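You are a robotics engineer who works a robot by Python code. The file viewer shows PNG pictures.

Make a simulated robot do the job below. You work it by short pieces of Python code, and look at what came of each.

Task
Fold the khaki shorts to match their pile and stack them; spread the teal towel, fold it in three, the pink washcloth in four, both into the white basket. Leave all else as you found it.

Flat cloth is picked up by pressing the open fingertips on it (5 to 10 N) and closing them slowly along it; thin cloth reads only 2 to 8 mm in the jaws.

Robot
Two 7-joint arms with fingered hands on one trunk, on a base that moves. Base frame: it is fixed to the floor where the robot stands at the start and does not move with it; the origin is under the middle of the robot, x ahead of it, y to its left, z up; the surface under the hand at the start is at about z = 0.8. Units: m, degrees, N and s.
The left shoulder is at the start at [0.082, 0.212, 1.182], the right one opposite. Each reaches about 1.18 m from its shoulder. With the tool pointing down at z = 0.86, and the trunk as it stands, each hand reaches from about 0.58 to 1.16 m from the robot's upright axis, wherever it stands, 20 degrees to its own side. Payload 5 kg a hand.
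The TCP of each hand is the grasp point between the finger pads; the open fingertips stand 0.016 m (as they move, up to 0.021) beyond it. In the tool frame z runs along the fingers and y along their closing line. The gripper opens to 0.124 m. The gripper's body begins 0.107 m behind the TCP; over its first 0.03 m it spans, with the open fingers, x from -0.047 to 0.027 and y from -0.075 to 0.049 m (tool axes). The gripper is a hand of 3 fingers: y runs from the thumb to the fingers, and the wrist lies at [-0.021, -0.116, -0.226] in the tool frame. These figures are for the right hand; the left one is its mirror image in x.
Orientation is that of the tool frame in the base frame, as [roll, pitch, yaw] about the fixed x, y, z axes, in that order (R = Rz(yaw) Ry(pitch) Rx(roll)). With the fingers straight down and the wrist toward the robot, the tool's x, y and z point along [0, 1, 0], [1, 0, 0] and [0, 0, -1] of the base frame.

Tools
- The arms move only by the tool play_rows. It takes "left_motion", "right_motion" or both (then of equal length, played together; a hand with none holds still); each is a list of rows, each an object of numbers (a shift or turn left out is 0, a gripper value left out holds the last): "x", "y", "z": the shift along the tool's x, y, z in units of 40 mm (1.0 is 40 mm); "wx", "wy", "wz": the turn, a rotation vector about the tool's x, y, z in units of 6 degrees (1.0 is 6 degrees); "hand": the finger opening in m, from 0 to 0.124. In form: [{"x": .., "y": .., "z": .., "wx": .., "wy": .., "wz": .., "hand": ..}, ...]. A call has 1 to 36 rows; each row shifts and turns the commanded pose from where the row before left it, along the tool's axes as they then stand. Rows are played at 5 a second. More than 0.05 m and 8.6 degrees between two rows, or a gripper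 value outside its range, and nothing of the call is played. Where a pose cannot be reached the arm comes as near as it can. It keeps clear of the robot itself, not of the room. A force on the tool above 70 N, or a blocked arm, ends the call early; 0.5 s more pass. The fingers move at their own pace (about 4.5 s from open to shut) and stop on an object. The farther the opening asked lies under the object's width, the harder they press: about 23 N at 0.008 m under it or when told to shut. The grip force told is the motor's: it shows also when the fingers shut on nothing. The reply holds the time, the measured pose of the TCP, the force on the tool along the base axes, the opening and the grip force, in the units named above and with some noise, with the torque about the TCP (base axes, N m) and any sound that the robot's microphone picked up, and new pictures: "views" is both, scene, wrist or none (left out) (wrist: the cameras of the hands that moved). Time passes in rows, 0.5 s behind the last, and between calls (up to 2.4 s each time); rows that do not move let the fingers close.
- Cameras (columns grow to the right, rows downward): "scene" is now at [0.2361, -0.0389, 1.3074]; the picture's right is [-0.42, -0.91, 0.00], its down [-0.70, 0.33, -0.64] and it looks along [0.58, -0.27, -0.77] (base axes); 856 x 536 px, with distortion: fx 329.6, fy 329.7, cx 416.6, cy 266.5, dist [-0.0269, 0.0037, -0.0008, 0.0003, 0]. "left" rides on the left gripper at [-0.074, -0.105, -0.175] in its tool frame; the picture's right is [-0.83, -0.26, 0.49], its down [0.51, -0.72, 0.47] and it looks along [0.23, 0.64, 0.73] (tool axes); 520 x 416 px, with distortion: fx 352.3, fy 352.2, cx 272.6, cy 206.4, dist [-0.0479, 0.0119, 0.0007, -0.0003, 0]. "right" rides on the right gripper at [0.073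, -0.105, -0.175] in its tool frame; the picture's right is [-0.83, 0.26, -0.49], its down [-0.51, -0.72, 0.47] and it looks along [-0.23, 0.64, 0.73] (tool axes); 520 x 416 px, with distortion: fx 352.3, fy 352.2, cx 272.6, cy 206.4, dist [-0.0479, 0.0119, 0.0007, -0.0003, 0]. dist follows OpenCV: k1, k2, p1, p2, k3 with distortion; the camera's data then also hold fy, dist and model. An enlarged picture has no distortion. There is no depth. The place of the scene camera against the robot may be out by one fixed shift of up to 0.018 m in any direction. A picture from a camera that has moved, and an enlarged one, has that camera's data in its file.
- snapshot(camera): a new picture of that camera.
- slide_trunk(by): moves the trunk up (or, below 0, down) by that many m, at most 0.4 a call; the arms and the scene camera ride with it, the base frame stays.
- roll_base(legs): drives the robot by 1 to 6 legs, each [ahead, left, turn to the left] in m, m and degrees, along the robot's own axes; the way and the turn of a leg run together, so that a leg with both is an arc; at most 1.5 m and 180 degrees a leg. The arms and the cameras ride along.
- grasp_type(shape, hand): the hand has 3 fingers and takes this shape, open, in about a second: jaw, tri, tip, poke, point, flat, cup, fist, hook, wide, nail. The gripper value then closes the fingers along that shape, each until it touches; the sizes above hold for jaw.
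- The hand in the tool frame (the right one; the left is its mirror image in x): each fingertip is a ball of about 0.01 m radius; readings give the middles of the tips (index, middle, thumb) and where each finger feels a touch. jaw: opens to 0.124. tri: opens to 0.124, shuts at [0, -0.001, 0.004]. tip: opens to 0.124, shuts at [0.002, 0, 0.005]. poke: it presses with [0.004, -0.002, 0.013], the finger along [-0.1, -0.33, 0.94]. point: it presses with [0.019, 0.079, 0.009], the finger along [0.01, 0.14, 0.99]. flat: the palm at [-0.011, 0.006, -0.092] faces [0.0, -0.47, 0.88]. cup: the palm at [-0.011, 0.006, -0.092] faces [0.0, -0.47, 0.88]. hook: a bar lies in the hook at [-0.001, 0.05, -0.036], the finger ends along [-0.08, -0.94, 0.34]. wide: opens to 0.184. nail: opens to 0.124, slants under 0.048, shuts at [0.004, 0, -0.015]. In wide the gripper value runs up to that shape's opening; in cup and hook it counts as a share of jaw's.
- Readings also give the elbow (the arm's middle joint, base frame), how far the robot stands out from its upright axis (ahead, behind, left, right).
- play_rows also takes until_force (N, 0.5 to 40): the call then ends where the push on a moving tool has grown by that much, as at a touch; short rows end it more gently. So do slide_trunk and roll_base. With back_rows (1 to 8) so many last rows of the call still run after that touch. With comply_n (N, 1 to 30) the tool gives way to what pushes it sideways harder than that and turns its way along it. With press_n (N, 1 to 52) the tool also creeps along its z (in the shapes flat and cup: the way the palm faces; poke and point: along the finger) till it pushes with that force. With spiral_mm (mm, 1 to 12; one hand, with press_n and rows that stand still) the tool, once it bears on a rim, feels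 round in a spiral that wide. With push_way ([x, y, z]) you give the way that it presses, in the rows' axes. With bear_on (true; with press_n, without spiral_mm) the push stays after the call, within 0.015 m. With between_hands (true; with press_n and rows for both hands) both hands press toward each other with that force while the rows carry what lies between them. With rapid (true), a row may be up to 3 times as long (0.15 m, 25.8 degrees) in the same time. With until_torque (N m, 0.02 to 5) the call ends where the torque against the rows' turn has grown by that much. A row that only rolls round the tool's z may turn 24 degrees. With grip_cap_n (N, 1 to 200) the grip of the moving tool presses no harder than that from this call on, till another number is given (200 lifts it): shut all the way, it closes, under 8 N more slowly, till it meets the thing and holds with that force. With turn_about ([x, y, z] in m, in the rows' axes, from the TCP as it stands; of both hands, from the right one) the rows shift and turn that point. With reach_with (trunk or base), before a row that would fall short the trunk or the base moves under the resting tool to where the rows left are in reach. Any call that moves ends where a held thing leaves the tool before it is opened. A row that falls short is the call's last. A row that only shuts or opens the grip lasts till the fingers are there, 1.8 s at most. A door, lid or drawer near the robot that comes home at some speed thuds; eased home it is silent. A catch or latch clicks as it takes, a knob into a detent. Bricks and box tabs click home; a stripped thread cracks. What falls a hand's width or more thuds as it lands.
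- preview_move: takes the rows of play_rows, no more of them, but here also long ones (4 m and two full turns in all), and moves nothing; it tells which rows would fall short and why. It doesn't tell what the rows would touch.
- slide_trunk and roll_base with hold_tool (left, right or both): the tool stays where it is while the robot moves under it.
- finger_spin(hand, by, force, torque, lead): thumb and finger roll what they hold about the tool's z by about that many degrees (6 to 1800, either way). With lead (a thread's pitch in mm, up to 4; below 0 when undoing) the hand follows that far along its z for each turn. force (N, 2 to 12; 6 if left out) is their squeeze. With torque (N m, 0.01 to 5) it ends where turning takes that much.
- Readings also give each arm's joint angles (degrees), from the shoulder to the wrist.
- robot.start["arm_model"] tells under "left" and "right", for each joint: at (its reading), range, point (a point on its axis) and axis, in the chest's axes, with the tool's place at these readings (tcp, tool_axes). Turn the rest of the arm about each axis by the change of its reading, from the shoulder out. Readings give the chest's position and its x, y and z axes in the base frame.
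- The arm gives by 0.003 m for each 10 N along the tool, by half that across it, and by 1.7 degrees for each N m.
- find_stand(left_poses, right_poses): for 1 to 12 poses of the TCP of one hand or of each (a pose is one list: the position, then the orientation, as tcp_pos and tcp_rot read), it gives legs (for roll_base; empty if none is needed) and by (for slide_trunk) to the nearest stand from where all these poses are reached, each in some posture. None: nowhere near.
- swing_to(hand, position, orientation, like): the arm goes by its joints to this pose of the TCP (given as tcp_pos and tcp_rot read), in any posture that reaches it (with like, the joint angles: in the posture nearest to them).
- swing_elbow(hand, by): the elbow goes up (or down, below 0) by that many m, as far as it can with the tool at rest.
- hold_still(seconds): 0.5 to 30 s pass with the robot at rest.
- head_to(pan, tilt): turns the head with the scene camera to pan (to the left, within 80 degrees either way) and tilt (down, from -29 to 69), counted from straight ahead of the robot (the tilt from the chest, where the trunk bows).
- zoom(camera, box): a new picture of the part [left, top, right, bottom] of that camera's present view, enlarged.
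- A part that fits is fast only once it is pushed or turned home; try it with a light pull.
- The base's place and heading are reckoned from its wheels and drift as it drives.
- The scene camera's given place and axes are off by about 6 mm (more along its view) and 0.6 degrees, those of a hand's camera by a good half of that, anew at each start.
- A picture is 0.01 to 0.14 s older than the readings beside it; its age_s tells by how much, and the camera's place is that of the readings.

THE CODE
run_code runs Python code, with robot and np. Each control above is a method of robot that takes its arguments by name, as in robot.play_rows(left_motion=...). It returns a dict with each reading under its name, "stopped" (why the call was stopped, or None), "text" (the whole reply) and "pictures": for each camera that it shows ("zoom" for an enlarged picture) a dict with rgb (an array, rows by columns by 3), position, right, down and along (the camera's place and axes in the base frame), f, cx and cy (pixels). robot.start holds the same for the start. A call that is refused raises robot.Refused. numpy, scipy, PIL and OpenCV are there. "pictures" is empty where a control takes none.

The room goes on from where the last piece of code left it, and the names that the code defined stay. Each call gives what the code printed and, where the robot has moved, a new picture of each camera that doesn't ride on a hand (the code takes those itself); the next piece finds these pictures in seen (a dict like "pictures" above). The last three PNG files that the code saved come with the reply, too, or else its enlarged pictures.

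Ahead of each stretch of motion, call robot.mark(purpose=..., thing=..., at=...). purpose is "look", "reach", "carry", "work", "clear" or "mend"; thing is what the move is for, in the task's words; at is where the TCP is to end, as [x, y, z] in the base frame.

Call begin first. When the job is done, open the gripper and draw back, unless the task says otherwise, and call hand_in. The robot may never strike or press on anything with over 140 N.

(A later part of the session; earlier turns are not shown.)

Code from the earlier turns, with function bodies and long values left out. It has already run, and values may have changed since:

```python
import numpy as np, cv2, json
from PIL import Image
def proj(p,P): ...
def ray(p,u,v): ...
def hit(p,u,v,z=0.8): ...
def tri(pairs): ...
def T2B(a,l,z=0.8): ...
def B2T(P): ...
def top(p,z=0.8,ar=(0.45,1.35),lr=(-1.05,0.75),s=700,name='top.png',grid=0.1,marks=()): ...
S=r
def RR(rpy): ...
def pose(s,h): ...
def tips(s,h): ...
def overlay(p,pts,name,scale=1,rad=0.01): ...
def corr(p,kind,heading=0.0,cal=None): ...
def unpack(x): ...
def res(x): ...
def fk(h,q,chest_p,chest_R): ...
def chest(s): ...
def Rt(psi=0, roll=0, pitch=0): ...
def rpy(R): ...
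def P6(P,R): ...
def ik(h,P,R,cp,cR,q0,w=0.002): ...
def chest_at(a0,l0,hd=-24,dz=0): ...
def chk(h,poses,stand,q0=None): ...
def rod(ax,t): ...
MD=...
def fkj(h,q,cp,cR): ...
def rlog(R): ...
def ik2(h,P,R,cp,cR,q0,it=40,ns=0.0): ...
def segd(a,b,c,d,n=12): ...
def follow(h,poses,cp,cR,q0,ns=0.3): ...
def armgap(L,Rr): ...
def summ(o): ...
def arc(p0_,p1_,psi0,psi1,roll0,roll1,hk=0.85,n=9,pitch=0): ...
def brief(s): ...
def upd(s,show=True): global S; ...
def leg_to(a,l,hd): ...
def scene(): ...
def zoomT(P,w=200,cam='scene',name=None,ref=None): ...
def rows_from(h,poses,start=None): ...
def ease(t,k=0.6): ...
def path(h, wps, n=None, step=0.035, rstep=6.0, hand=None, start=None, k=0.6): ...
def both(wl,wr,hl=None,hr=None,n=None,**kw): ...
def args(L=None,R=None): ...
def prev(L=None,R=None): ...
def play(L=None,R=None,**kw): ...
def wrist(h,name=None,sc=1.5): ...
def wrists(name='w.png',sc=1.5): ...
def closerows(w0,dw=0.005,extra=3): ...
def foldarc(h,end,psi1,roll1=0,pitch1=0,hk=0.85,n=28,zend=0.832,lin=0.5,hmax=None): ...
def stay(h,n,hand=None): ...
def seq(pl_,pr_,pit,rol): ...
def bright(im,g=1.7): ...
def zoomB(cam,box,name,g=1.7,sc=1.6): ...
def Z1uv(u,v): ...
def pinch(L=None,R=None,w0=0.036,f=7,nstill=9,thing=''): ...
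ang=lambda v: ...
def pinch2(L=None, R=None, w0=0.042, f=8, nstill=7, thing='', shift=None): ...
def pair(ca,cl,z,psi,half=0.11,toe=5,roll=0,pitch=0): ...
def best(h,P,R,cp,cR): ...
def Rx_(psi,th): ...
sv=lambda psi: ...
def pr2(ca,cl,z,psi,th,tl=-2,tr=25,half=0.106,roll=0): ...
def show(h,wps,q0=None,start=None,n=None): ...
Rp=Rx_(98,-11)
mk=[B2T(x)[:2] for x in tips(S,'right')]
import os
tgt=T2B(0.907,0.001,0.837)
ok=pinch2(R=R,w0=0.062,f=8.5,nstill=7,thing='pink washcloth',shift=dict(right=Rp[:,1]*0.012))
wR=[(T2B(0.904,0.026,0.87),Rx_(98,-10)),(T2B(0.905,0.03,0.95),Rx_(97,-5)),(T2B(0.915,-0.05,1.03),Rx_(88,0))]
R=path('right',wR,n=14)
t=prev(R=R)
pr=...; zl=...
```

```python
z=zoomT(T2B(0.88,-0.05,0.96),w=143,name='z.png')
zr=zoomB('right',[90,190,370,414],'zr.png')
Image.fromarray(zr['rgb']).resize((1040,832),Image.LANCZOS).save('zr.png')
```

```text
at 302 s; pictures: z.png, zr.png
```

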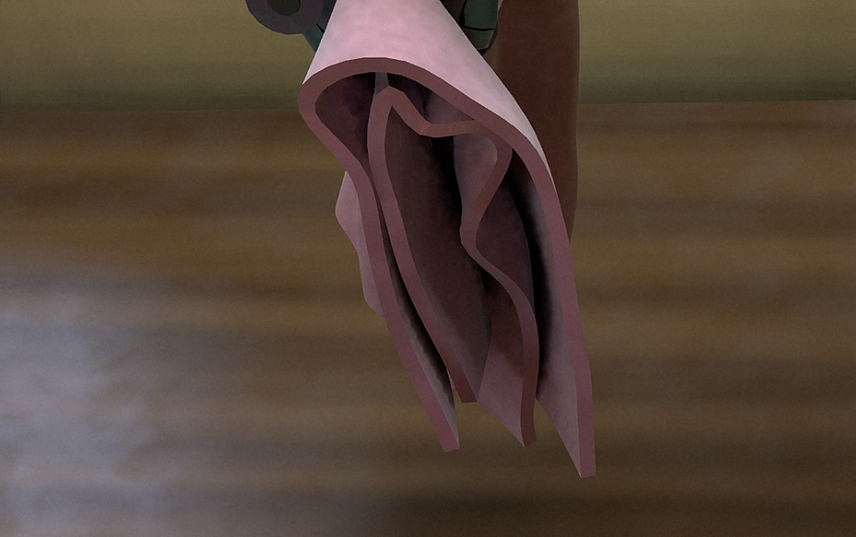

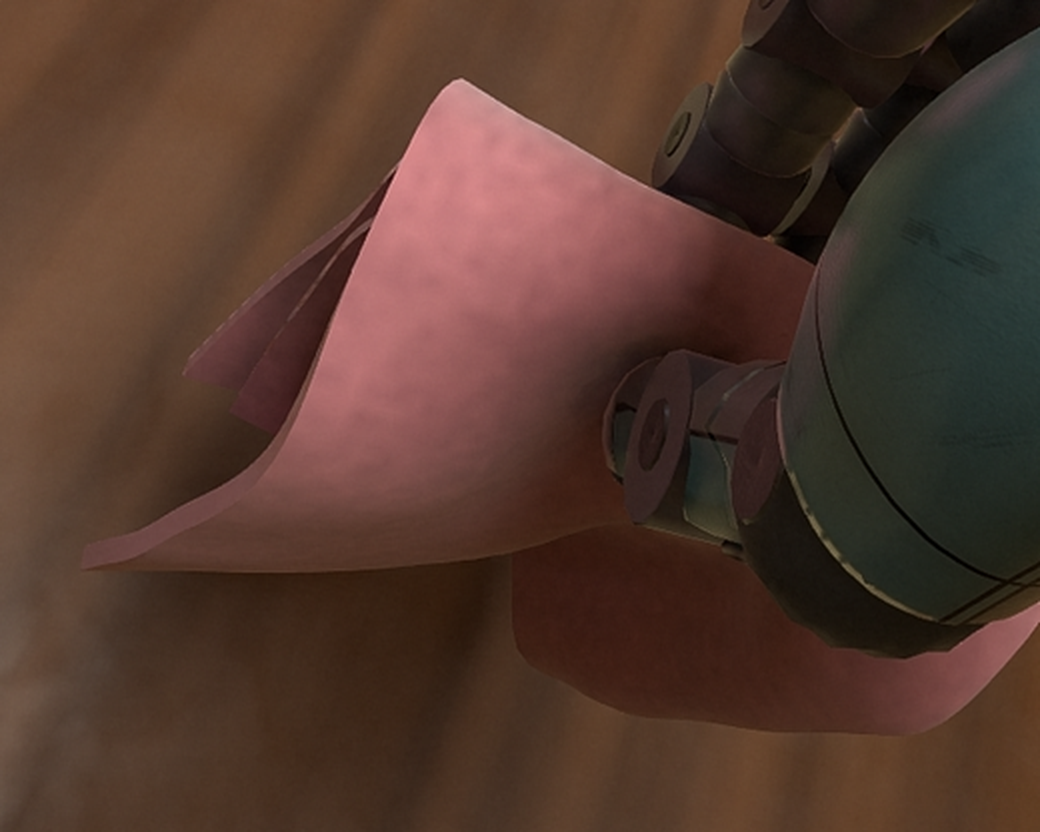

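```python
for nm,a,b in (('thumb outer',(589,476),(84,557)),('finger outer',(451,450),(186,368)),('finger inner',(467,402),(233,408)),('apex',(375,60),(460,82))):
    X,e=tri([(z,*a),(zr,b[0]/2,b[1]/2)]);print(nm,B2T(X).round(3),np.round(e,4))
print([B2T(x).round(3) for x in tips(S,'right')])
```

```text
thumb outer [ 0.85  -0.09   0.911] [0.0011 0.0011]
finger outer [ 0.85  -0.052  0.923] [0.001 0.001]
finger inner [ 0.862 -0.057  0.93 ] [0.0016 0.0016]
apex [ 0.859 -0.046  1.042] [0.0057 0.0057]
[array([ 0.909, -0.034,  1.022]), array([ 0.933, -0.034,  1.021]), array([ 0.916, -0.062,  1.024])]
at 302 s; pictures: none, as the robot has not moved
```

```python
wR=[(T2B(1.0,-0.36,1.055),Rx_(45,-10)),(T2B(1.08,-0.60,1.035),Rx_(6,-23)),(T2B(1.105,-0.645,0.965),Rx_(0,-29))]
R=path('right',wR,n=28)
t=prev(R=R)
o=follow('right',[(p[0],p[1]) for p in R],*chest(S),np.array(S['right_joint angles'],float))
print(np.round(o[-1]['q']),min(B2T(x['pts'][3])[1] for x in o),max(x['e'] for x in o))
if 'every row' in t['text']:
    robot.mark(purpose='carry',thing='pink washcloth',at=list(T2B(0.99,-0.645,0.85)))
    play(R=R)
    zr=zoomB('right',[60,150,390,414],'zr.png')
    z=zoomT(T2B(1.10,-0.645,0.91),w=180,name='z.png')
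```

```text
every row is in reach
right fingertips at the last pose, as now bent (base frame): [[0.765, -1.037, 0.969], [0.757, -1.059, 0.97], [0.739, -1.034, 0.957]]
[ 89.  44. -45.  78.  52. -39.  12.] -0.7050019845004268 9.785149102353333e-08
t=307.5 stop=None
 l T[0.8105 0.3596 1.0192] F[ 0.3  0.1 -0.2] w=0.0403 gf=0.0 q=[123 111 -83 121  98 -61  -7] elbT[0.3  0.58 1.18]
 r T[ 1.1058 -0.6438  0.9645] F[-0.2  0.5 -0.7] w=0.0115 gf=23.2 q=[115  52 -90  78  55 -23  36] elbT[ 0.46 -0.73  1.15]
 base T[ 0.196 -0.083] hd -37.8 chest z 1.194
 extra {"right joints allow a turn about the tool's z of": [180.0, 0.0]}
at 310 s; pictures: scene, zr.png, z.png
```

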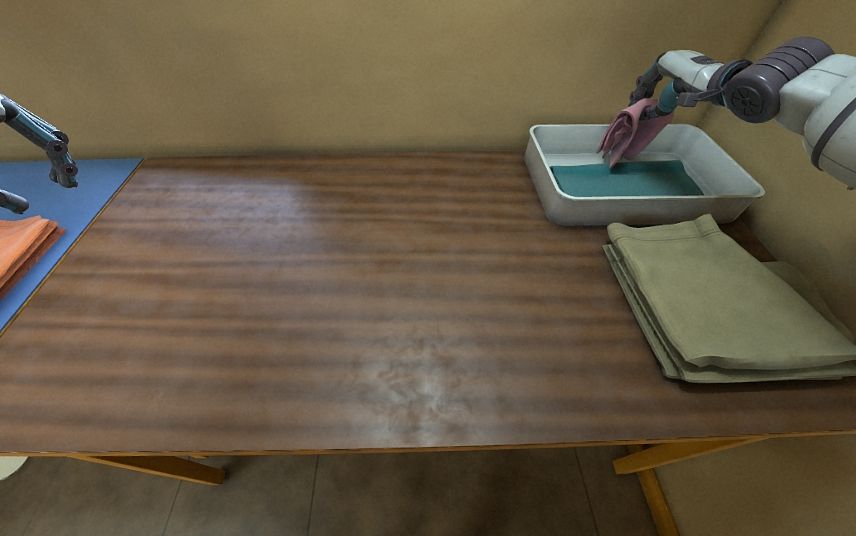

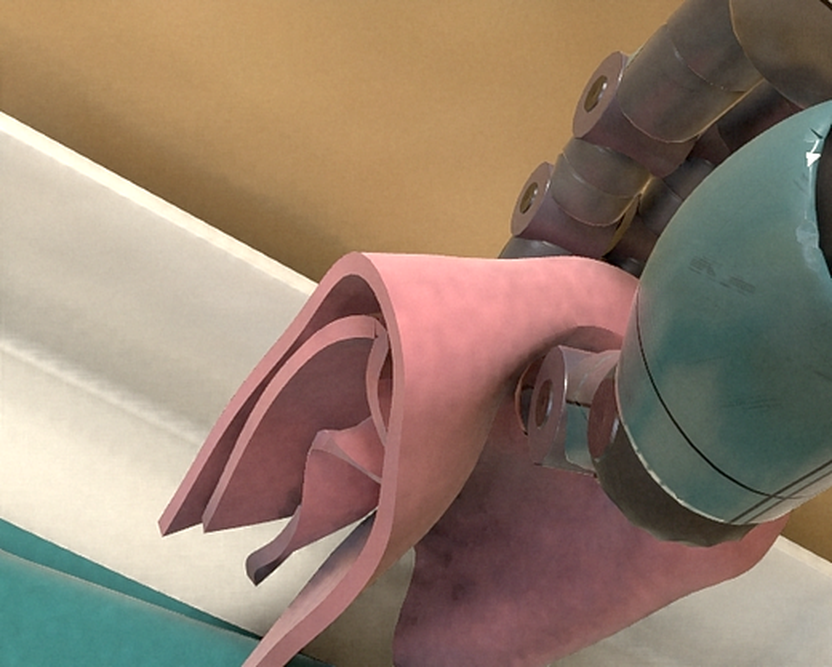

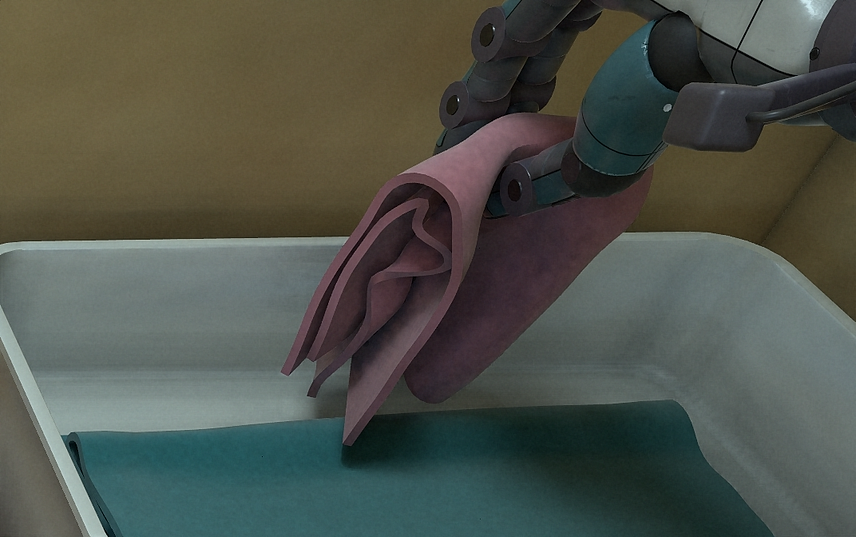

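```python
for nm,a,b in (('thumb outer',(349,444),(238,683)),('finger outer',(286,374),(165,532)),('finger inner',(313,360),(208,529)),('thumb inner',(312,396),(254,583)),('apex',(415,176),(358,256)),('right low',(410,385),(396,650))):
    X,e=tri([(z,*a),(zr,b[0]/1.6,b[1]/1.6)]);print(nm,B2T(X).round(3),np.round(e,4))
print([B2T(x).round(3) for x in tips(S,'right')])
for zz in(0.84,0.85,0.86,0.87): print(zz,B2T(hit(z,432,402,zz)).round(3))
for zz in(0.93,0.95,0.97): print(zz,B2T(hit(z,652,185,zz)).round(3))
X,e=tri([(z,652,175),(zr,782/1.6,520/1.6)]);print('right apex',B2T(X).round(3),e)
```

```text
thumb outer [ 1.085 -0.635  0.83 ] [0.0051 0.0051]
finger outer [ 1.094 -0.594  0.863] [0.0012 0.0012]
finger inner [ 1.091 -0.602  0.873] [0.0016 0.0016]
thumb inner [ 1.111 -0.626  0.838] [0.0008 0.0008]
apex [ 1.066 -0.59   0.979] [0.0017 0.0017]
right low [ 1.102 -0.669  0.849] [0.0004 0.0004]
[array([ 1.118, -0.634,  0.967]), array([ 1.123, -0.659,  0.968]), array([ 1.097, -0.651,  0.959])]
0.84 [ 1.099 -0.685  0.84 ]
0.85 [ 1.085 -0.673  0.85 ]
0.86 [ 1.07  -0.661  0.86 ]
0.87 [ 1.056 -0.649  0.87 ]
0.93 [ 1.146 -0.77   0.93 ]
0.95 [ 1.107 -0.736  0.95 ]
0.97 [ 1.068 -0.702  0.97 ]
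right apex [ 1.061 -0.692  0.978] [np.float64(0.0013083652249318914), np.float64(0.001308365224932059)]
at 310 s; pictures: none, as the robot has not moved
```

```python
zr=zoomB('right',[120,256,320,416],'zr.png',g=2.0,sc=2)
z=zoomT(T2B(1.10,-0.65,0.885),w=143)
Image.fromarray(bright(z['rgb'],2.0)).resize((1284,804),Image.LANCZOS).save('z.png')
pr=wrist('right');Image.fromarray(bright(pr['rgb'],1.7)).resize((1040,832),Image.LANCZOS).save('w.png')
print(B2T(pr['position']),B2T(z['position']))
```

```text
[ 0.932496   -0.56984226  1.06629863] [ 0.43083614 -0.14350973  1.29919364]
at 317 s; pictures: zr.png, z.png, w.png
```

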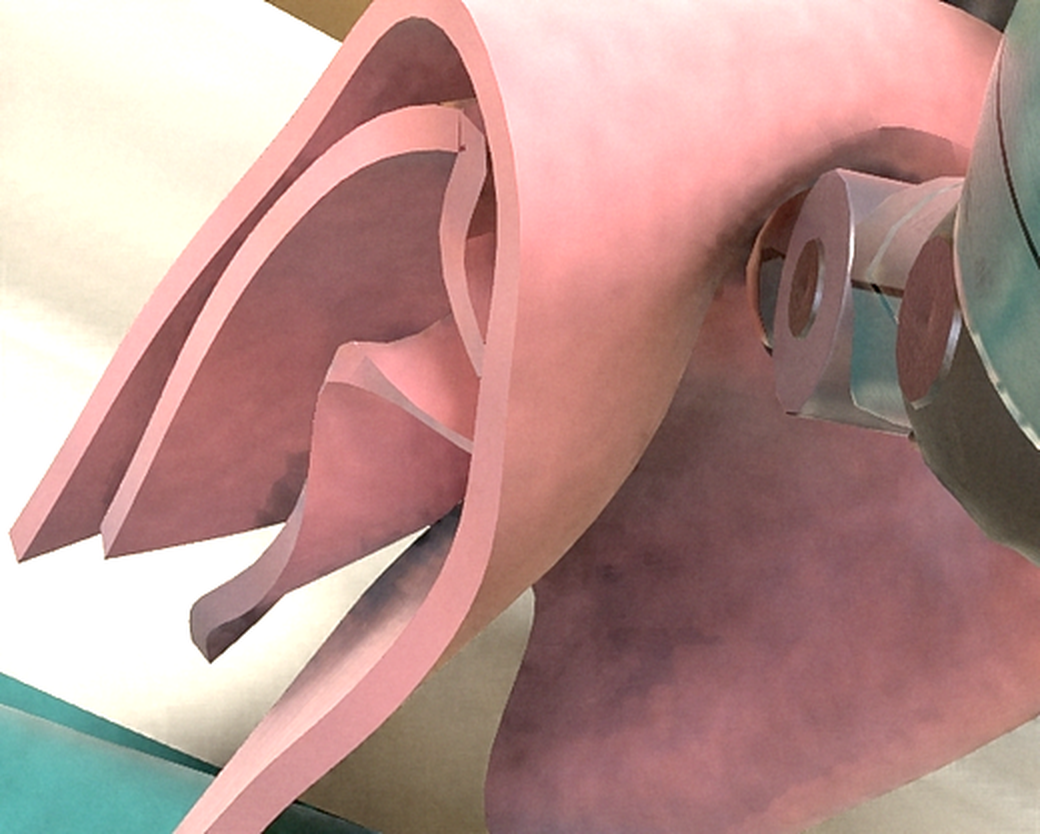

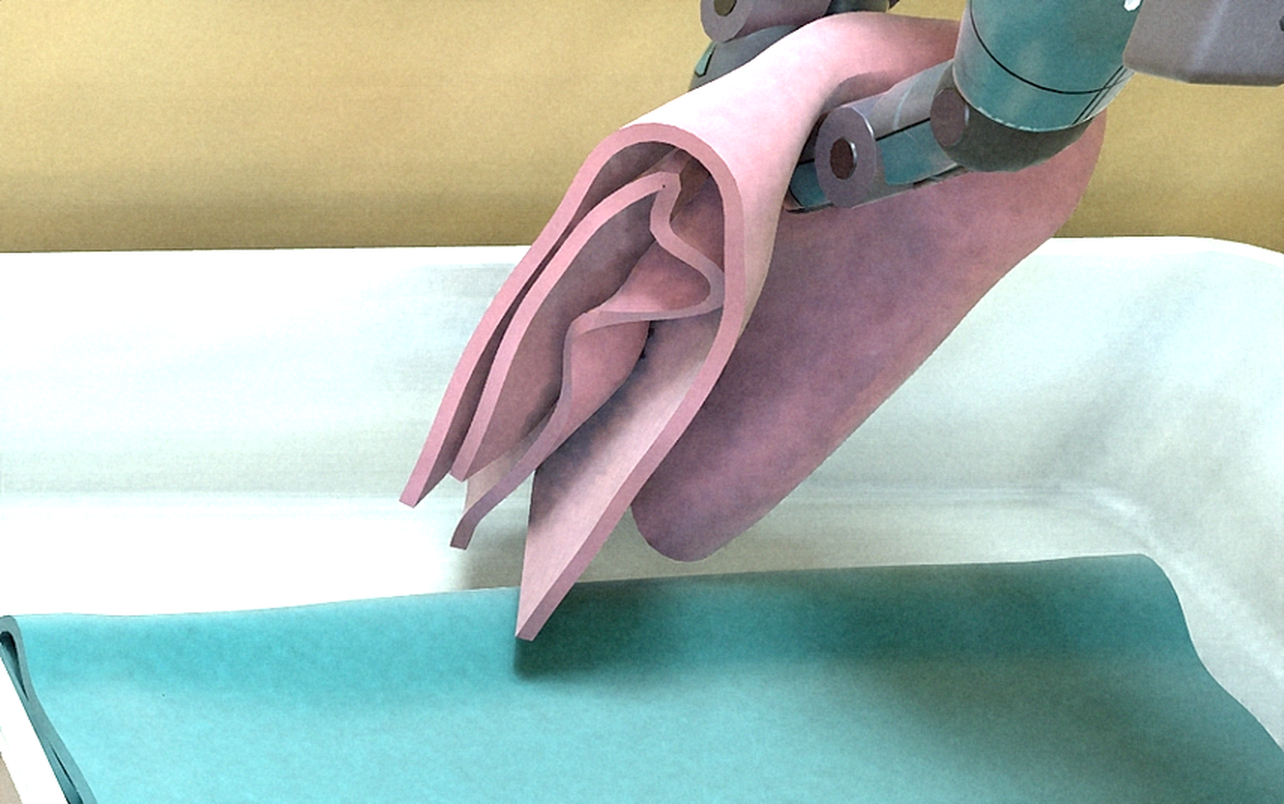

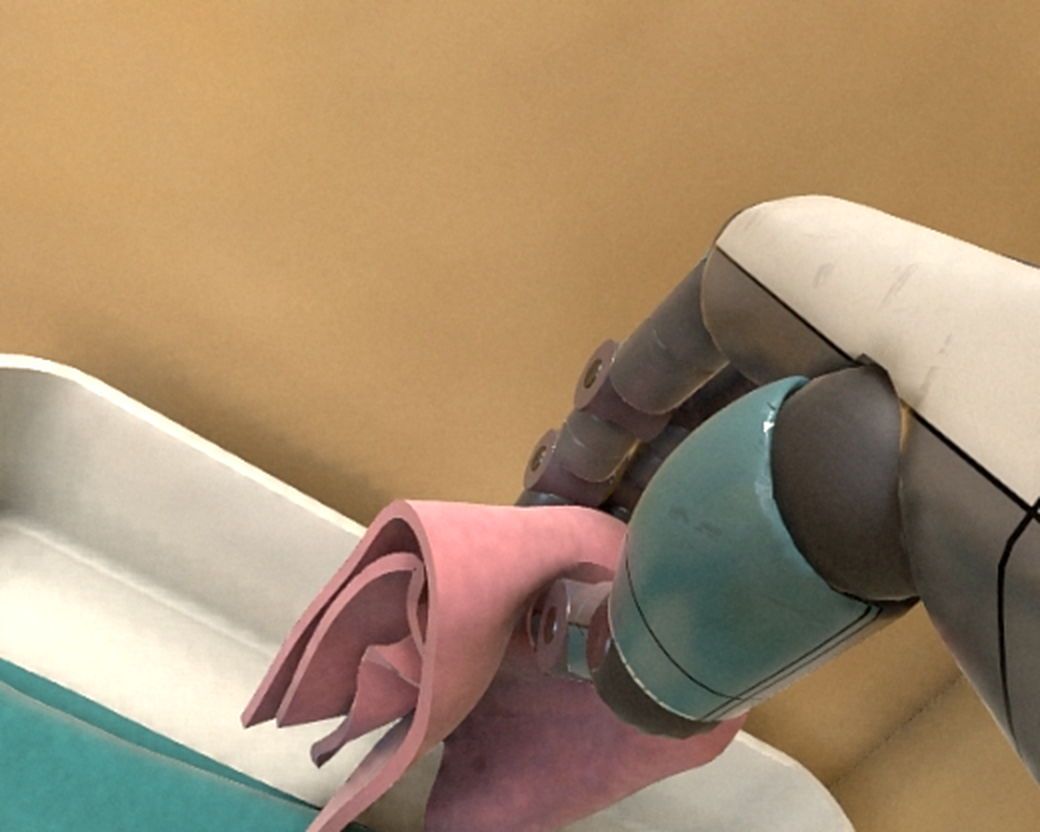

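```python
def dens(pts,n=60):
    pts=np.array(pts,float);s=np.concatenate([[0],np.cumsum(np.linalg.norm(np.diff(pts,axis=0),axis=1))]);u=np.linspace(0,s[-1],n)
    return np.c_[np.interp(u,s,pts[:,0]),np.interp(u,s,pts[:,1])]
def match(nm,A,B,n=6):
    print(nm)
    for a in dens(A,n):
        best=min((tri([(z,*(a/1.5)),(zr,*(b/2))]) for b in dens(B,120)),key=lambda r:r[1][0])
        print('  ',a.round(0),B2T(best[0]).round(3),round(best[1][0],4))
match('outer hem left',[(517,630),(525,540),(533,470),(580,425)],[(120,900),(175,832),(260,715),(370,585),(430,530),(460,505)])
match('outer side left',[(526,636),(640,480),(715,375),(738,300),(730,190)],[(130,930),(230,820),(380,700),(465,600),(495,400),(500,200),(460,30)])
match('right hem',[(632,510),(645,540),(680,560)],[(535,590),(528,660),(500,720),(485,800),(490,860),(530,920)],n=4)
match('right side',[(720,550),(850,440),(1000,285),(1090,190)],[(650,930),(830,833),(1040,710),(1300,570)],n=5)
```

```text
outer hem left
   [517. 630.] [ 1.076 -0.627  0.837] 0.0025
   [521. 585.] [ 1.077 -0.625  0.849] 0.0
   [525. 540.] [ 1.09  -0.629  0.854] 0.0
   [530. 495.] [ 1.104 -0.635  0.858] 0.0
   [547. 456.] [ 1.108 -0.636  0.867] 0.0
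   [580. 425.] [ 1.096 -0.632  0.884] 0.0001
outer side left
   [526. 636.] [ 1.074 -0.629  0.836] 0.0021
   [586. 553.] [ 1.051 -0.618  0.876] 0.0002
   [646. 471.] [ 1.041 -0.614  0.905] 0.0
   [706. 388.] [ 1.04  -0.617  0.928] 0.0
   [737. 292.] [ 1.047 -0.617  0.948] 0.0001
   [730. 190.] [ 1.052 -0.606  0.97 ] 0.0001
right hem
   [632. 510.] [ 1.104 -0.665  0.853] 0.0001
   [642. 532.] [ 1.098 -0.667  0.85 ] 0.0
   [659. 548.] [ 1.093 -0.67   0.848] 0.0001
   [680. 560.] [ 1.091 -0.676  0.846] 0.0001
right side
   [720. 550.] [ 1.101 -0.697  0.84 ] 0.0026
   [819. 467.] [ 1.09  -0.699  0.874] 0.0
   [911. 377.] [ 1.115 -0.73   0.884] 0.0
   [1001.  284.] [ 1.123 -0.746  0.906] 0.0
   [1090.  190.] [ 1.118 -0.749  0.934] 0.0004
at 317 s; pictures: none, as the robot has not moved
```

```python
cp,cR=chest(S)
for ps_ in(-90,-75):
    d=np.array([np.cos(np.radians(ps_)),np.sin(np.radians(ps_))])
    e=np.array([1.02,-0.575]);s0=e+d*0.225
    w1=[(T2B(1.07,-0.73,0.985),Rx_(ps_/2,-27)),(T2B(s0[0],s0[1],0.965),Rx_(ps_,-28))]
    w2=[(T2B(*(e+d*0.15),0.925),Rx_(ps_,-28)),(T2B(*(e+d*0.07),0.88),Rx_(ps_,-26)),(T2B(*e,0.858),Rx_(ps_,-22))]
    o,ps=show('right',w1+w2)
    t=prev(R=ps)
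```

```text
right [ 1.104 -0.649  0.967] e 0.0000 0.00 [100  50 -65  79  50 -33  27] m 65 elb [ 0.46 -0.72  1.08]
right [ 1.097 -0.67   0.974] e 0.0000 0.00 [ 94  48 -55  82  35 -44  38] m 62 elb [ 0.46 -0.71  1.05]
right [ 1.086 -0.699  0.982] e 0.0000 0.00 [ 92  45 -51  84  21 -57  51] m 58 elb [ 0.47 -0.7   1.03]
right [ 1.069 -0.732  0.985] e 0.0000 0.00 [ 93  42 -50  82  10 -73  62] m 42 elb [ 0.49 -0.68  1.03]
right [ 1.041 -0.772  0.98 ] e 0.0000 0.00 [ 93  37 -48  77  -1 -88  71] m 27 elb [ 0.52 -0.66  1.02]
right [ 1.021 -0.799  0.968] e 0.0001 0.01 [ 89  23 -28  66 -26 -97  68] m 18 elb [ 0.57 -0.57  0.97]
right [ 1.02  -0.722  0.923] e 0.0000 0.00 [ 81   0   2  68 -62 -89  59] m 23 elb [ 0.6  -0.41  0.9 ]
right [ 1.02  -0.646  0.88 ] e 0.0000 0.00 [ 77  -5   0  70 -65 -91  62] m 18 elb [ 0.59 -0.36  0.87]
right [ 1.02  -0.588  0.861] e 0.0000 0.00 [ 75  -8  -2  71 -64 -95  64] m 15 elb [ 0.59 -0.33  0.87]
right [ 1.02  -0.575  0.858] e 0.0000 0.00 [ 75  -8  -2  71 -63 -96  64] m 15 elb [ 0.59 -0.33  0.87]
every row is in reach
right fingertips at the last pose, as now bent (base frame): [[0.701, -0.956, 0.859], [0.677, -0.951, 0.859], [0.696, -0.928, 0.853]]
right [ 1.102 -0.65   0.967] e 0.0000 0.00 [100  50 -65  79  50 -33  27] m 65 elb [ 0.45 -0.72  1.08]
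right [ 1.087 -0.678  0.976] e 0.0000 0.00 [ 94  49 -55  83  35 -44  39] m 61 elb [ 0.45 -0.72  1.05]
right [ 1.072 -0.714  0.984] e 0.0000 0.00 [ 92  47 -51  85  21 -58  52] m 57 elb [ 0.46 -0.71  1.04]
right [ 1.072 -0.753  0.983] e 0.0000 0.00 [ 94  41 -50  79   9 -73  63] m 42 elb [ 0.49 -0.68  1.03]
right [ 1.078 -0.79   0.97 ] e 0.0000 0.00 [ 95  32 -47  66  -5 -84  71] m 31 elb [ 0.55 -0.63  1.02]
right [ 1.06  -0.725  0.928] e 0.0000 0.00 [ 85  22 -32  70 -23 -92  68] m 23 elb [ 0.56 -0.56  0.94]
right [ 1.039 -0.647  0.882] e 0.0000 0.00 [ 74   3  -9  77 -47 -87  56] m 26 elb [ 0.56 -0.42  0.85]
right [ 1.024 -0.588  0.861] e 0.0000 0.00 [ 70  -2  -7  81 -51 -90  55] m 21 elb [ 0.55 -0.37  0.84]
right [ 1.02  -0.575  0.858] e 0.0000 0.00 [ 70  -3  -8  82 -51 -91  54] m 20 elb [ 0.55 -0.36  0.83]
every row is in reach
right fingertips at the last pose, as now bent (base frame): [[0.705, -0.954, 0.86], [0.681, -0.956, 0.86], [0.693, -0.929, 0.853]]
at 321 s; pictures: scene
```

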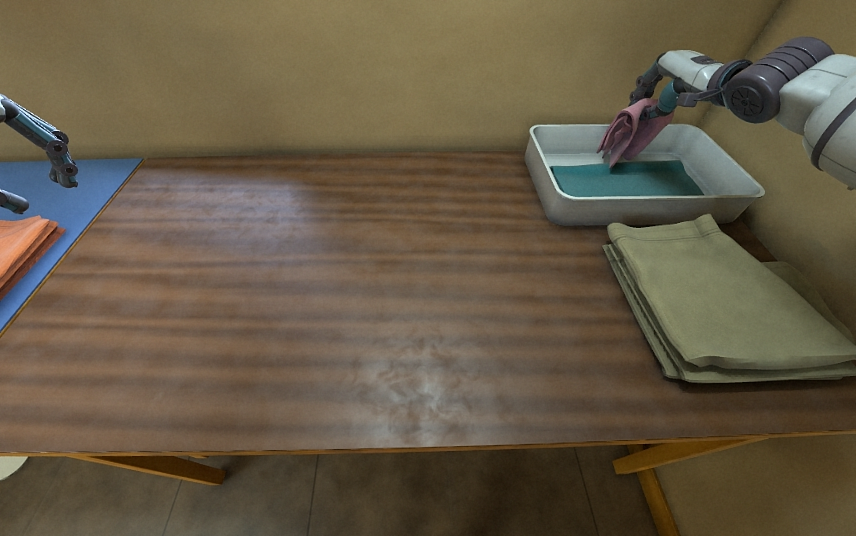

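```python
print(MD['right']['rg'])
def show2(h,wps,ns=0.0,q0=None,start=None):
    ps=path(h,wps,start=start)
    o=follow(h,[(p[0],p[1]) for p in ps],cp,cR,np.array(S[h+'_joint angles'],float) if q0 is None else q0,ns=ns)
    for x in o[::3]+[o[-1]]:
        print(h,B2T(x['P']).round(3),'e %.4f %.2f'%(x['e'],x['er']),np.round(x['q']).astype(int),'m %.0f'%x['m'],'elb',B2T(x['pts'][3]).round(2),'wr',B2T(x['pts'][5]).round(2))
    return o,ps
for ps_ in(-88,-75):
    d=np.array([np.cos(np.radians(ps_)),np.sin(np.radians(ps_))])
    e=np.array([1.02,-0.585]);s0=e+d*0.215
    w1=[(T2B(1.07,-0.73,0.985),Rx_(ps_/2,-24)),(T2B(s0[0],s0[1],0.965),Rx_(ps_,-20))]
    w2=[(T2B(*(e+d*0.15),0.925),Rx_(ps_,-20)),(T2B(*(e+d*0.07),0.88),Rx_(ps_,-17)),(T2B(*e,0.858),Rx_(ps_,-14))]
    o,ps=show2('right',w1+w2);print()
```

```text
[[ -66.  170.]
 [ -23.  147.]
 [-147.  147.]
 [   2.  144.]
 [-164.  164.]
 [-115.  115.]
 [-172.  172.]]
right [ 1.104 -0.649  0.967] e 0.0000 0.00 [114  52 -88  79  50 -25  40] m 56 elb [ 0.46 -0.73  1.15] wr [ 0.89 -0.66  1.11]
right [ 1.096 -0.671  0.975] e 0.0000 0.00 [112  52 -84  82  38 -37  54] m 58 elb [ 0.46 -0.73  1.14] wr [ 0.89 -0.65  1.12]
right [ 1.084 -0.702  0.982] e 0.0000 0.00 [112  51 -82  83  30 -52  66] m 58 elb [ 0.46 -0.73  1.14] wr [ 0.9  -0.62  1.14]
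right [ 1.067 -0.736  0.985] e 0.0000 0.00 [113  47 -81  80  26 -70  76] m 45 elb [ 0.49 -0.71  1.14] wr [ 0.92 -0.61  1.14]
right [ 1.041 -0.778  0.979] e 0.0000 0.00 [113  44 -81  74  25 -85  86] m 30 elb [ 0.51 -0.69  1.14] wr [ 0.95 -0.61  1.15]
right [ 1.028 -0.8    0.965] e 0.0000 0.00 [114  37 -82  61  27 -97  94] m 18 elb [ 0.56 -0.66  1.14] wr [ 1.   -0.61  1.14]
right [ 1.024 -0.708  0.909] e 0.0000 0.00 [ 111   34  -85   68   29 -103  103] m 12 elb [ 0.57 -0.64  1.12] wr [ 1.   -0.53  1.08]
right [ 1.022 -0.635  0.873] e 0.0000 0.00 [ 110   31  -87   71   33 -106  109] m 9 elb [ 0.58 -0.62  1.1 ] wr [ 0.99 -0.46  1.06]
right [ 1.02  -0.585  0.858] e 0.0001 0.01 [ 110   29  -88   73   36 -107  113] m 8 elb [ 0.6  -0.61  1.1 ] wr [ 0.99 -0.42  1.05]
right [ 1.02  -0.585  0.858] e 0.0001 0.01 [ 110   29  -88   73   36 -107  113] m 8 elb [ 0.6  -0.61  1.1 ] wr [ 0.99 -0.42  1.05]

right [ 1.102 -0.65   0.967] e 0.0000 0.00 [114  52 -88  79  51 -25  40] m 56 elb [ 0.46 -0.73  1.15] wr [ 0.89 -0.66  1.11]
right [ 1.088 -0.677  0.976] e 0.0000 0.00 [113  53 -84  83  39 -37  53] m 57 elb [ 0.45 -0.74  1.14] wr [ 0.88 -0.65  1.12]
right [ 1.073 -0.713  0.984] e 0.0000 0.00 [112  52 -82  83  31 -52  66] m 58 elb [ 0.45 -0.73  1.14] wr [ 0.89 -0.64  1.14]
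right [ 1.071 -0.752  0.983] e 0.0000 0.00 [113  47 -82  78  28 -68  75] m 47 elb [ 0.49 -0.71  1.14] wr [ 0.92 -0.62  1.15]
right [ 1.075 -0.789  0.971] e 0.0000 0.00 [114  39 -82  64  26 -81  84] m 34 elb [ 0.54 -0.67  1.14] wr [ 0.98 -0.62  1.14]
right [ 1.06  -0.734  0.927] e 0.0000 0.00 [112  36 -83  67  26 -90  93] m 25 elb [ 0.56 -0.65  1.12] wr [ 0.99 -0.56  1.1 ]
right [ 1.039 -0.656  0.881] e 0.0000 0.00 [109  35 -84  75  27 -96  99] m 19 elb [ 0.56 -0.65  1.1 ] wr [ 0.97 -0.49  1.06]
right [ 1.024 -0.598  0.861] e 0.0003 0.02 [ 108   34  -85   80   30 -100  104] m 15 elb [ 0.57 -0.64  1.09] wr [ 0.96 -0.44  1.05]
right [ 1.02  -0.585  0.858] e 0.0002 0.01 [ 108   34  -86   80   31 -101  105] m 14 elb [ 0.57 -0.64  1.09] wr [ 0.96 -0.43  1.05]
at 321 s; pictures: none, as the robot has not moved
```

```python
w1=[(T2B(1.07,-0.73,0.982),Rx_(-42,-26)),(T2B(1.03,-0.795,0.968),Rx_(-84,-22))]
R=path('right',w1,n=15)
t=prev(R=R)
if 'every row' in t['text']:
    robot.mark(purpose='carry',thing='pink washcloth',at=list(T2B(1.02,-0.585,0.855)))
    play(R=R)
    z=zoomT(T2B(1.03,-0.79,0.90),w=160)
    Image.fromarray(bright(z['rgb'],1.8)).save('z.png')
    pr=wrist('right');Image.fromarray(bright(pr['rgb'],1.7)).resize((1040,832),Image.LANCZOS).save('w.png')
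```

```text
every row is in reach
right fingertips at the last pose, as now bent (base frame): [[0.622, -1.161, 0.969], [0.597, -1.158, 0.969], [0.614, -1.133, 0.963]]
t=328.3 stop=None
 l T[0.8103 0.3595 1.0192] F[0.2 0.1 0.1] w=0.0403 gf=0.2 q=[123 111 -83 120  98 -61  -8] elbT[0.31 0.58 1.18]
 r T[ 1.0298 -0.7958  0.9678] F[-0.1  0.6 -0.5] w=0.0103 gf=22.8 q=[112  38 -78  65  22 -96  92] elbT[ 0.55 -0.66  1.12]
 base T[ 0.196 -0.083] hd -37.8 chest z 1.194
 extra {"right joints allow a turn about the tool's z of": [50.0, -150.0]}
at 329 s; pictures: scene, z.png, w.png
```

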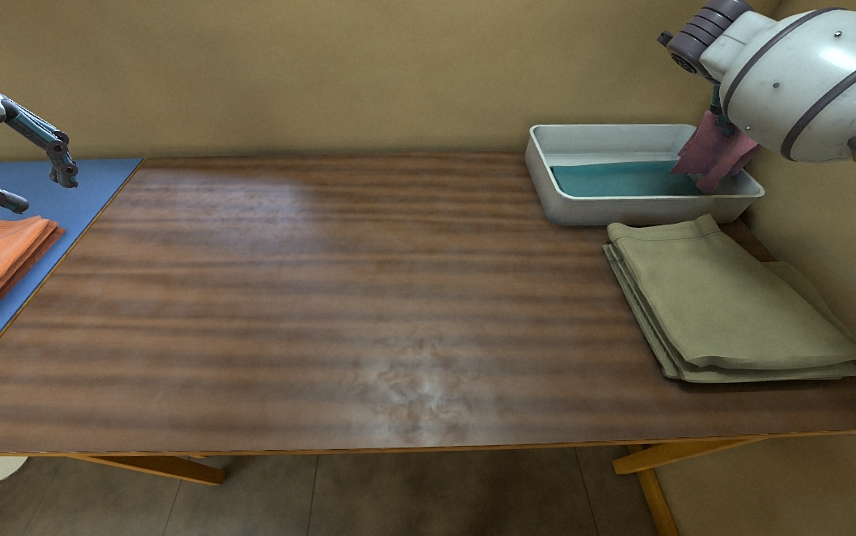

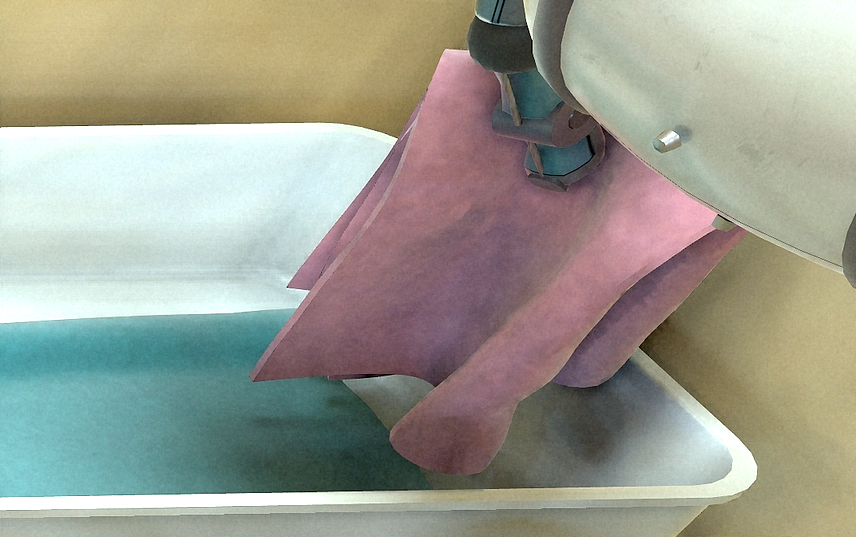

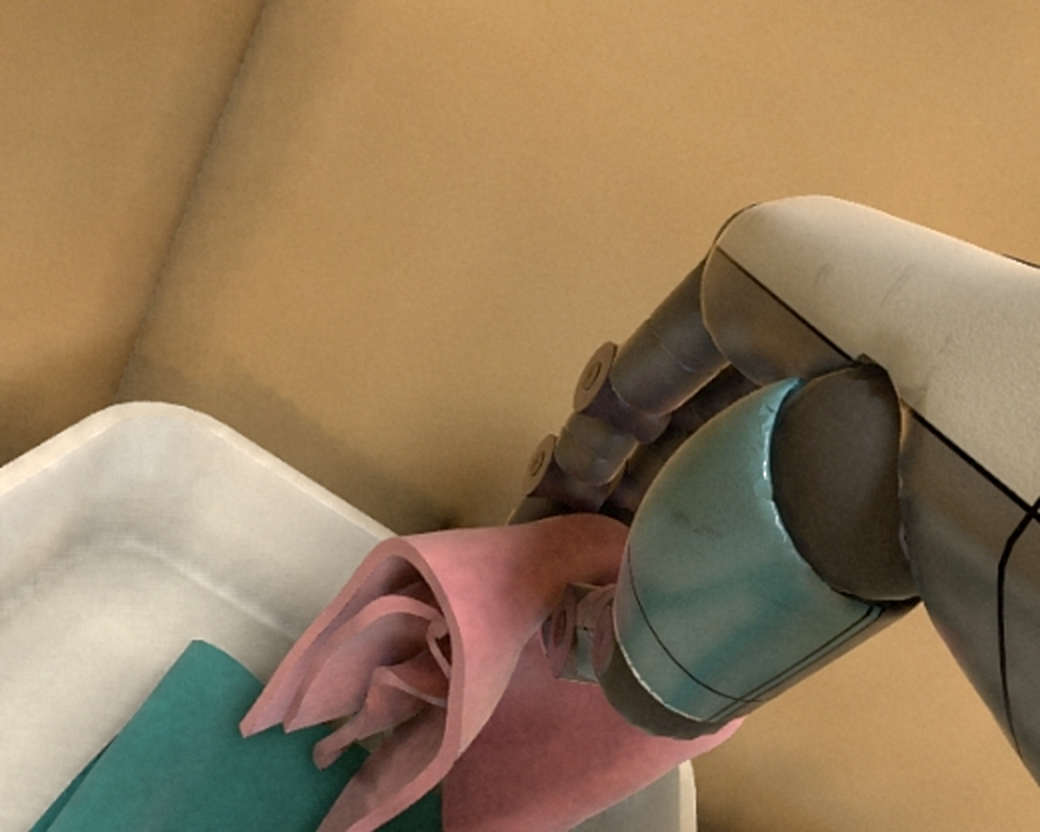

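```python
w2=[(T2B(1.028,-0.775,0.948),Rx_(-84,-23)),(T2B(1.025,-0.72,0.928),Rx_(-85,-24)),(T2B(1.022,-0.665,0.897),Rx_(-85,-22))]
R=path('right',w2,n=13,k=0.4)
t=prev(R=R)
if 'every row' in t['text']:
    play(R=R)
    z=zoomT(T2B(1.02,-0.70,0.86),w=170)
    Image.fromarray(bright(z['rgb'],1.8)).save('z.png')
    pr=wrist('right');Image.fromarray(bright(pr['rgb'],1.7)).resize((1040,832),Image.LANCZOS).save('w.png')
```

```text
every row is in reach
right fingertips at the last pose, as now bent (base frame): [[0.668, -1.034, 0.899], [0.643, -1.035, 0.898], [0.656, -1.009, 0.892]]
t=332.0 stop=None
 l T[0.8104 0.3596 1.0192] F[0.3 0.3 0.1] w=0.0403 gf=0.2 q=[123 111 -83 120  98 -61  -8] elbT[0.3  0.58 1.18]
 r T[ 1.0216 -0.6645  0.8974] F[-0.2  0.4 -0.3] w=0.0094 gf=22.7 q=[ 106   33  -80   73   21 -107  101] elbT[ 0.57 -0.63  1.08]
 base T[ 0.196 -0.083] hd -37.8 chest z 1.194
 extra {"right joints allow a turn about the tool's z of": [70.0, -190.0]}
at 332 s; pictures: scene, z.png, w.png
```

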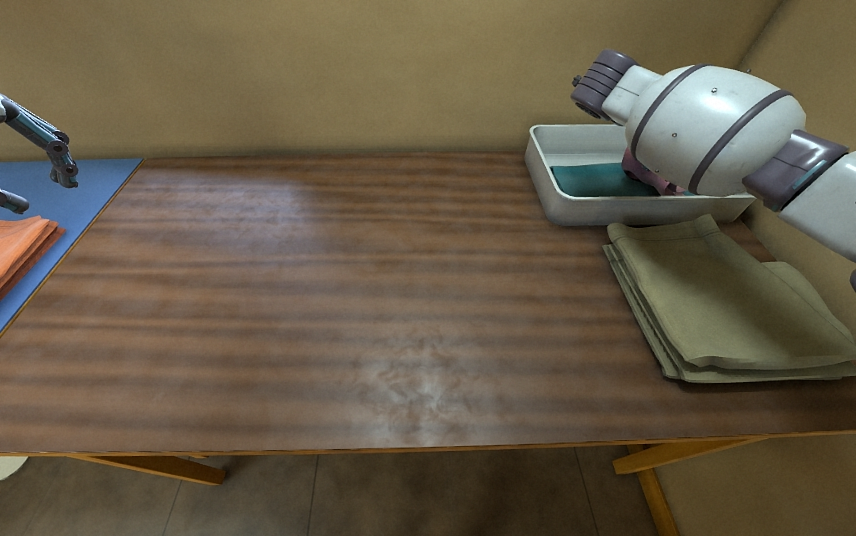

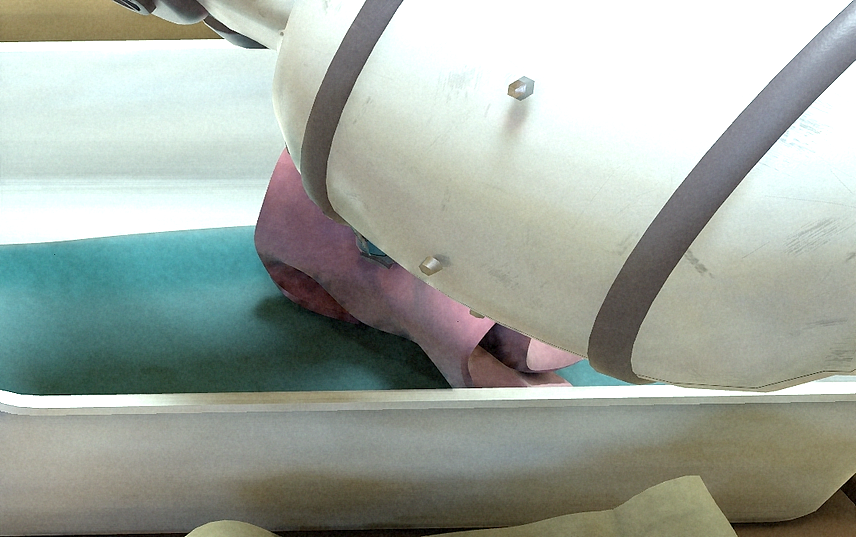

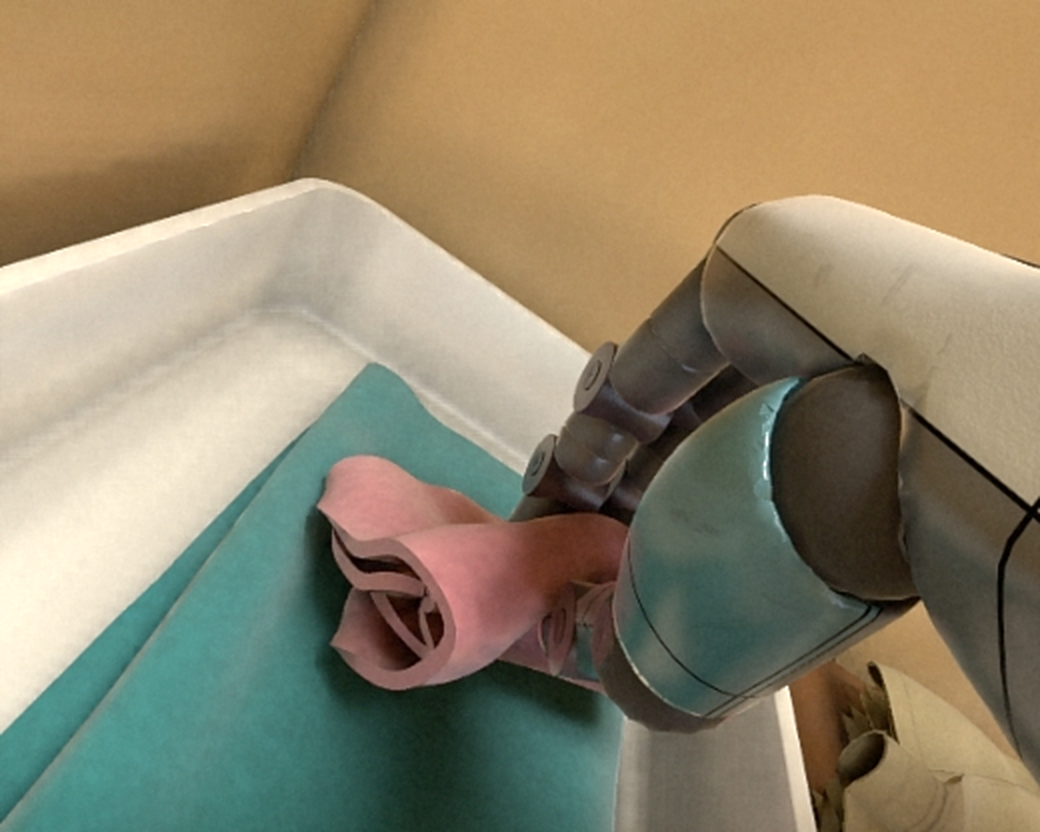

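```python
zr=zoomB('right',[130,205,330,365],'zr.png',g=1.7,sc=2)
top(pr,z=0.835,ar=(0.88,1.22),lr=(-0.90,-0.50),s=2000,name='t1.png',grid=0.02)
Image.fromarray(bright(np.array(Image.open('t1.png')),1.6)).save('t1.png')
```

```text
at 332 s; pictures: zr.png, t1.png
```

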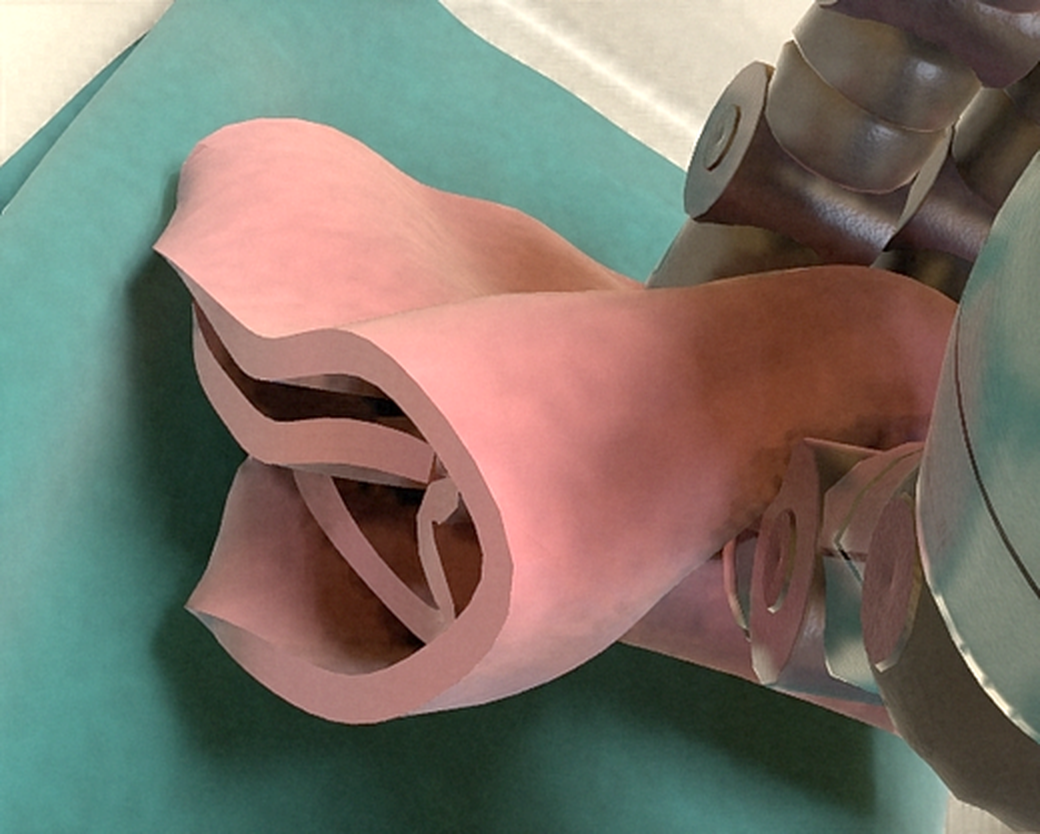

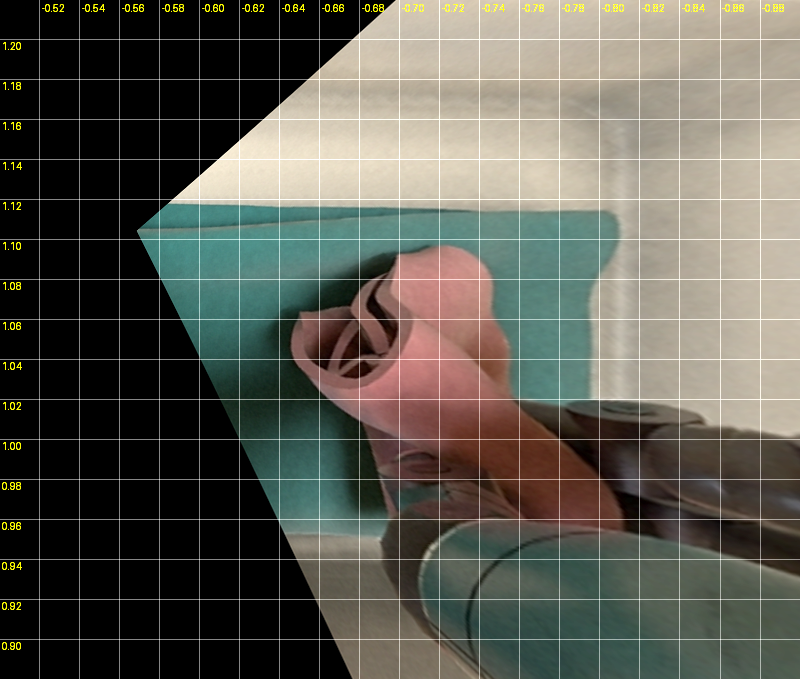

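```python
w2=[(T2B(1.02,-0.63,0.892),Rx_(-85,-19)),(T2B(1.018,-0.59,0.884),Rx_(-84,-15))]
R=path('right',w2,n=9,k=0.4)
t=prev(R=R)
if 'every row' in t['text']:
    play(R=R)
    z=zoomT(T2B(1.02,-0.64,0.85),w=170)
    Image.fromarray(bright(z['rgb'],1.8)).save('z.png')
    pr=wrist('right');Image.fromarray(bright(pr['rgb'],1.7)).resize((1040,832),Image.LANCZOS).save('w.png')
    zr=zoomB('right',[130,205,330,365],'zr.png',g=1.7,sc=2)
```

```text
every row is in reach
right fingertips at the last pose, as now bent (base frame): [[0.696, -0.965, 0.883], [0.67, -0.966, 0.882], [0.683, -0.94, 0.88]]
t=334.2 stop=None
 l T[0.8103 0.3597 1.0192] F[ 0.2  0.3 -0.2] w=0.0403 gf=0.0 q=[123 111 -83 120  98 -61  -8] elbT[0.31 0.58 1.18]
 r T[ 1.0184 -0.5903  0.8837] F[-0.2  0.6 -0.4] w=0.0060 gf=22.8 q=[ 105   31  -77   77   26 -110  105] elbT[ 0.58 -0.62  1.07]
 base T[ 0.196 -0.083] hd -37.8 chest z 1.193
 extra {"right joints allow a turn about the tool's z of": [80.0, -210.0]}
at 334 s; pictures: scene, z.png, w.png, zr.png
```

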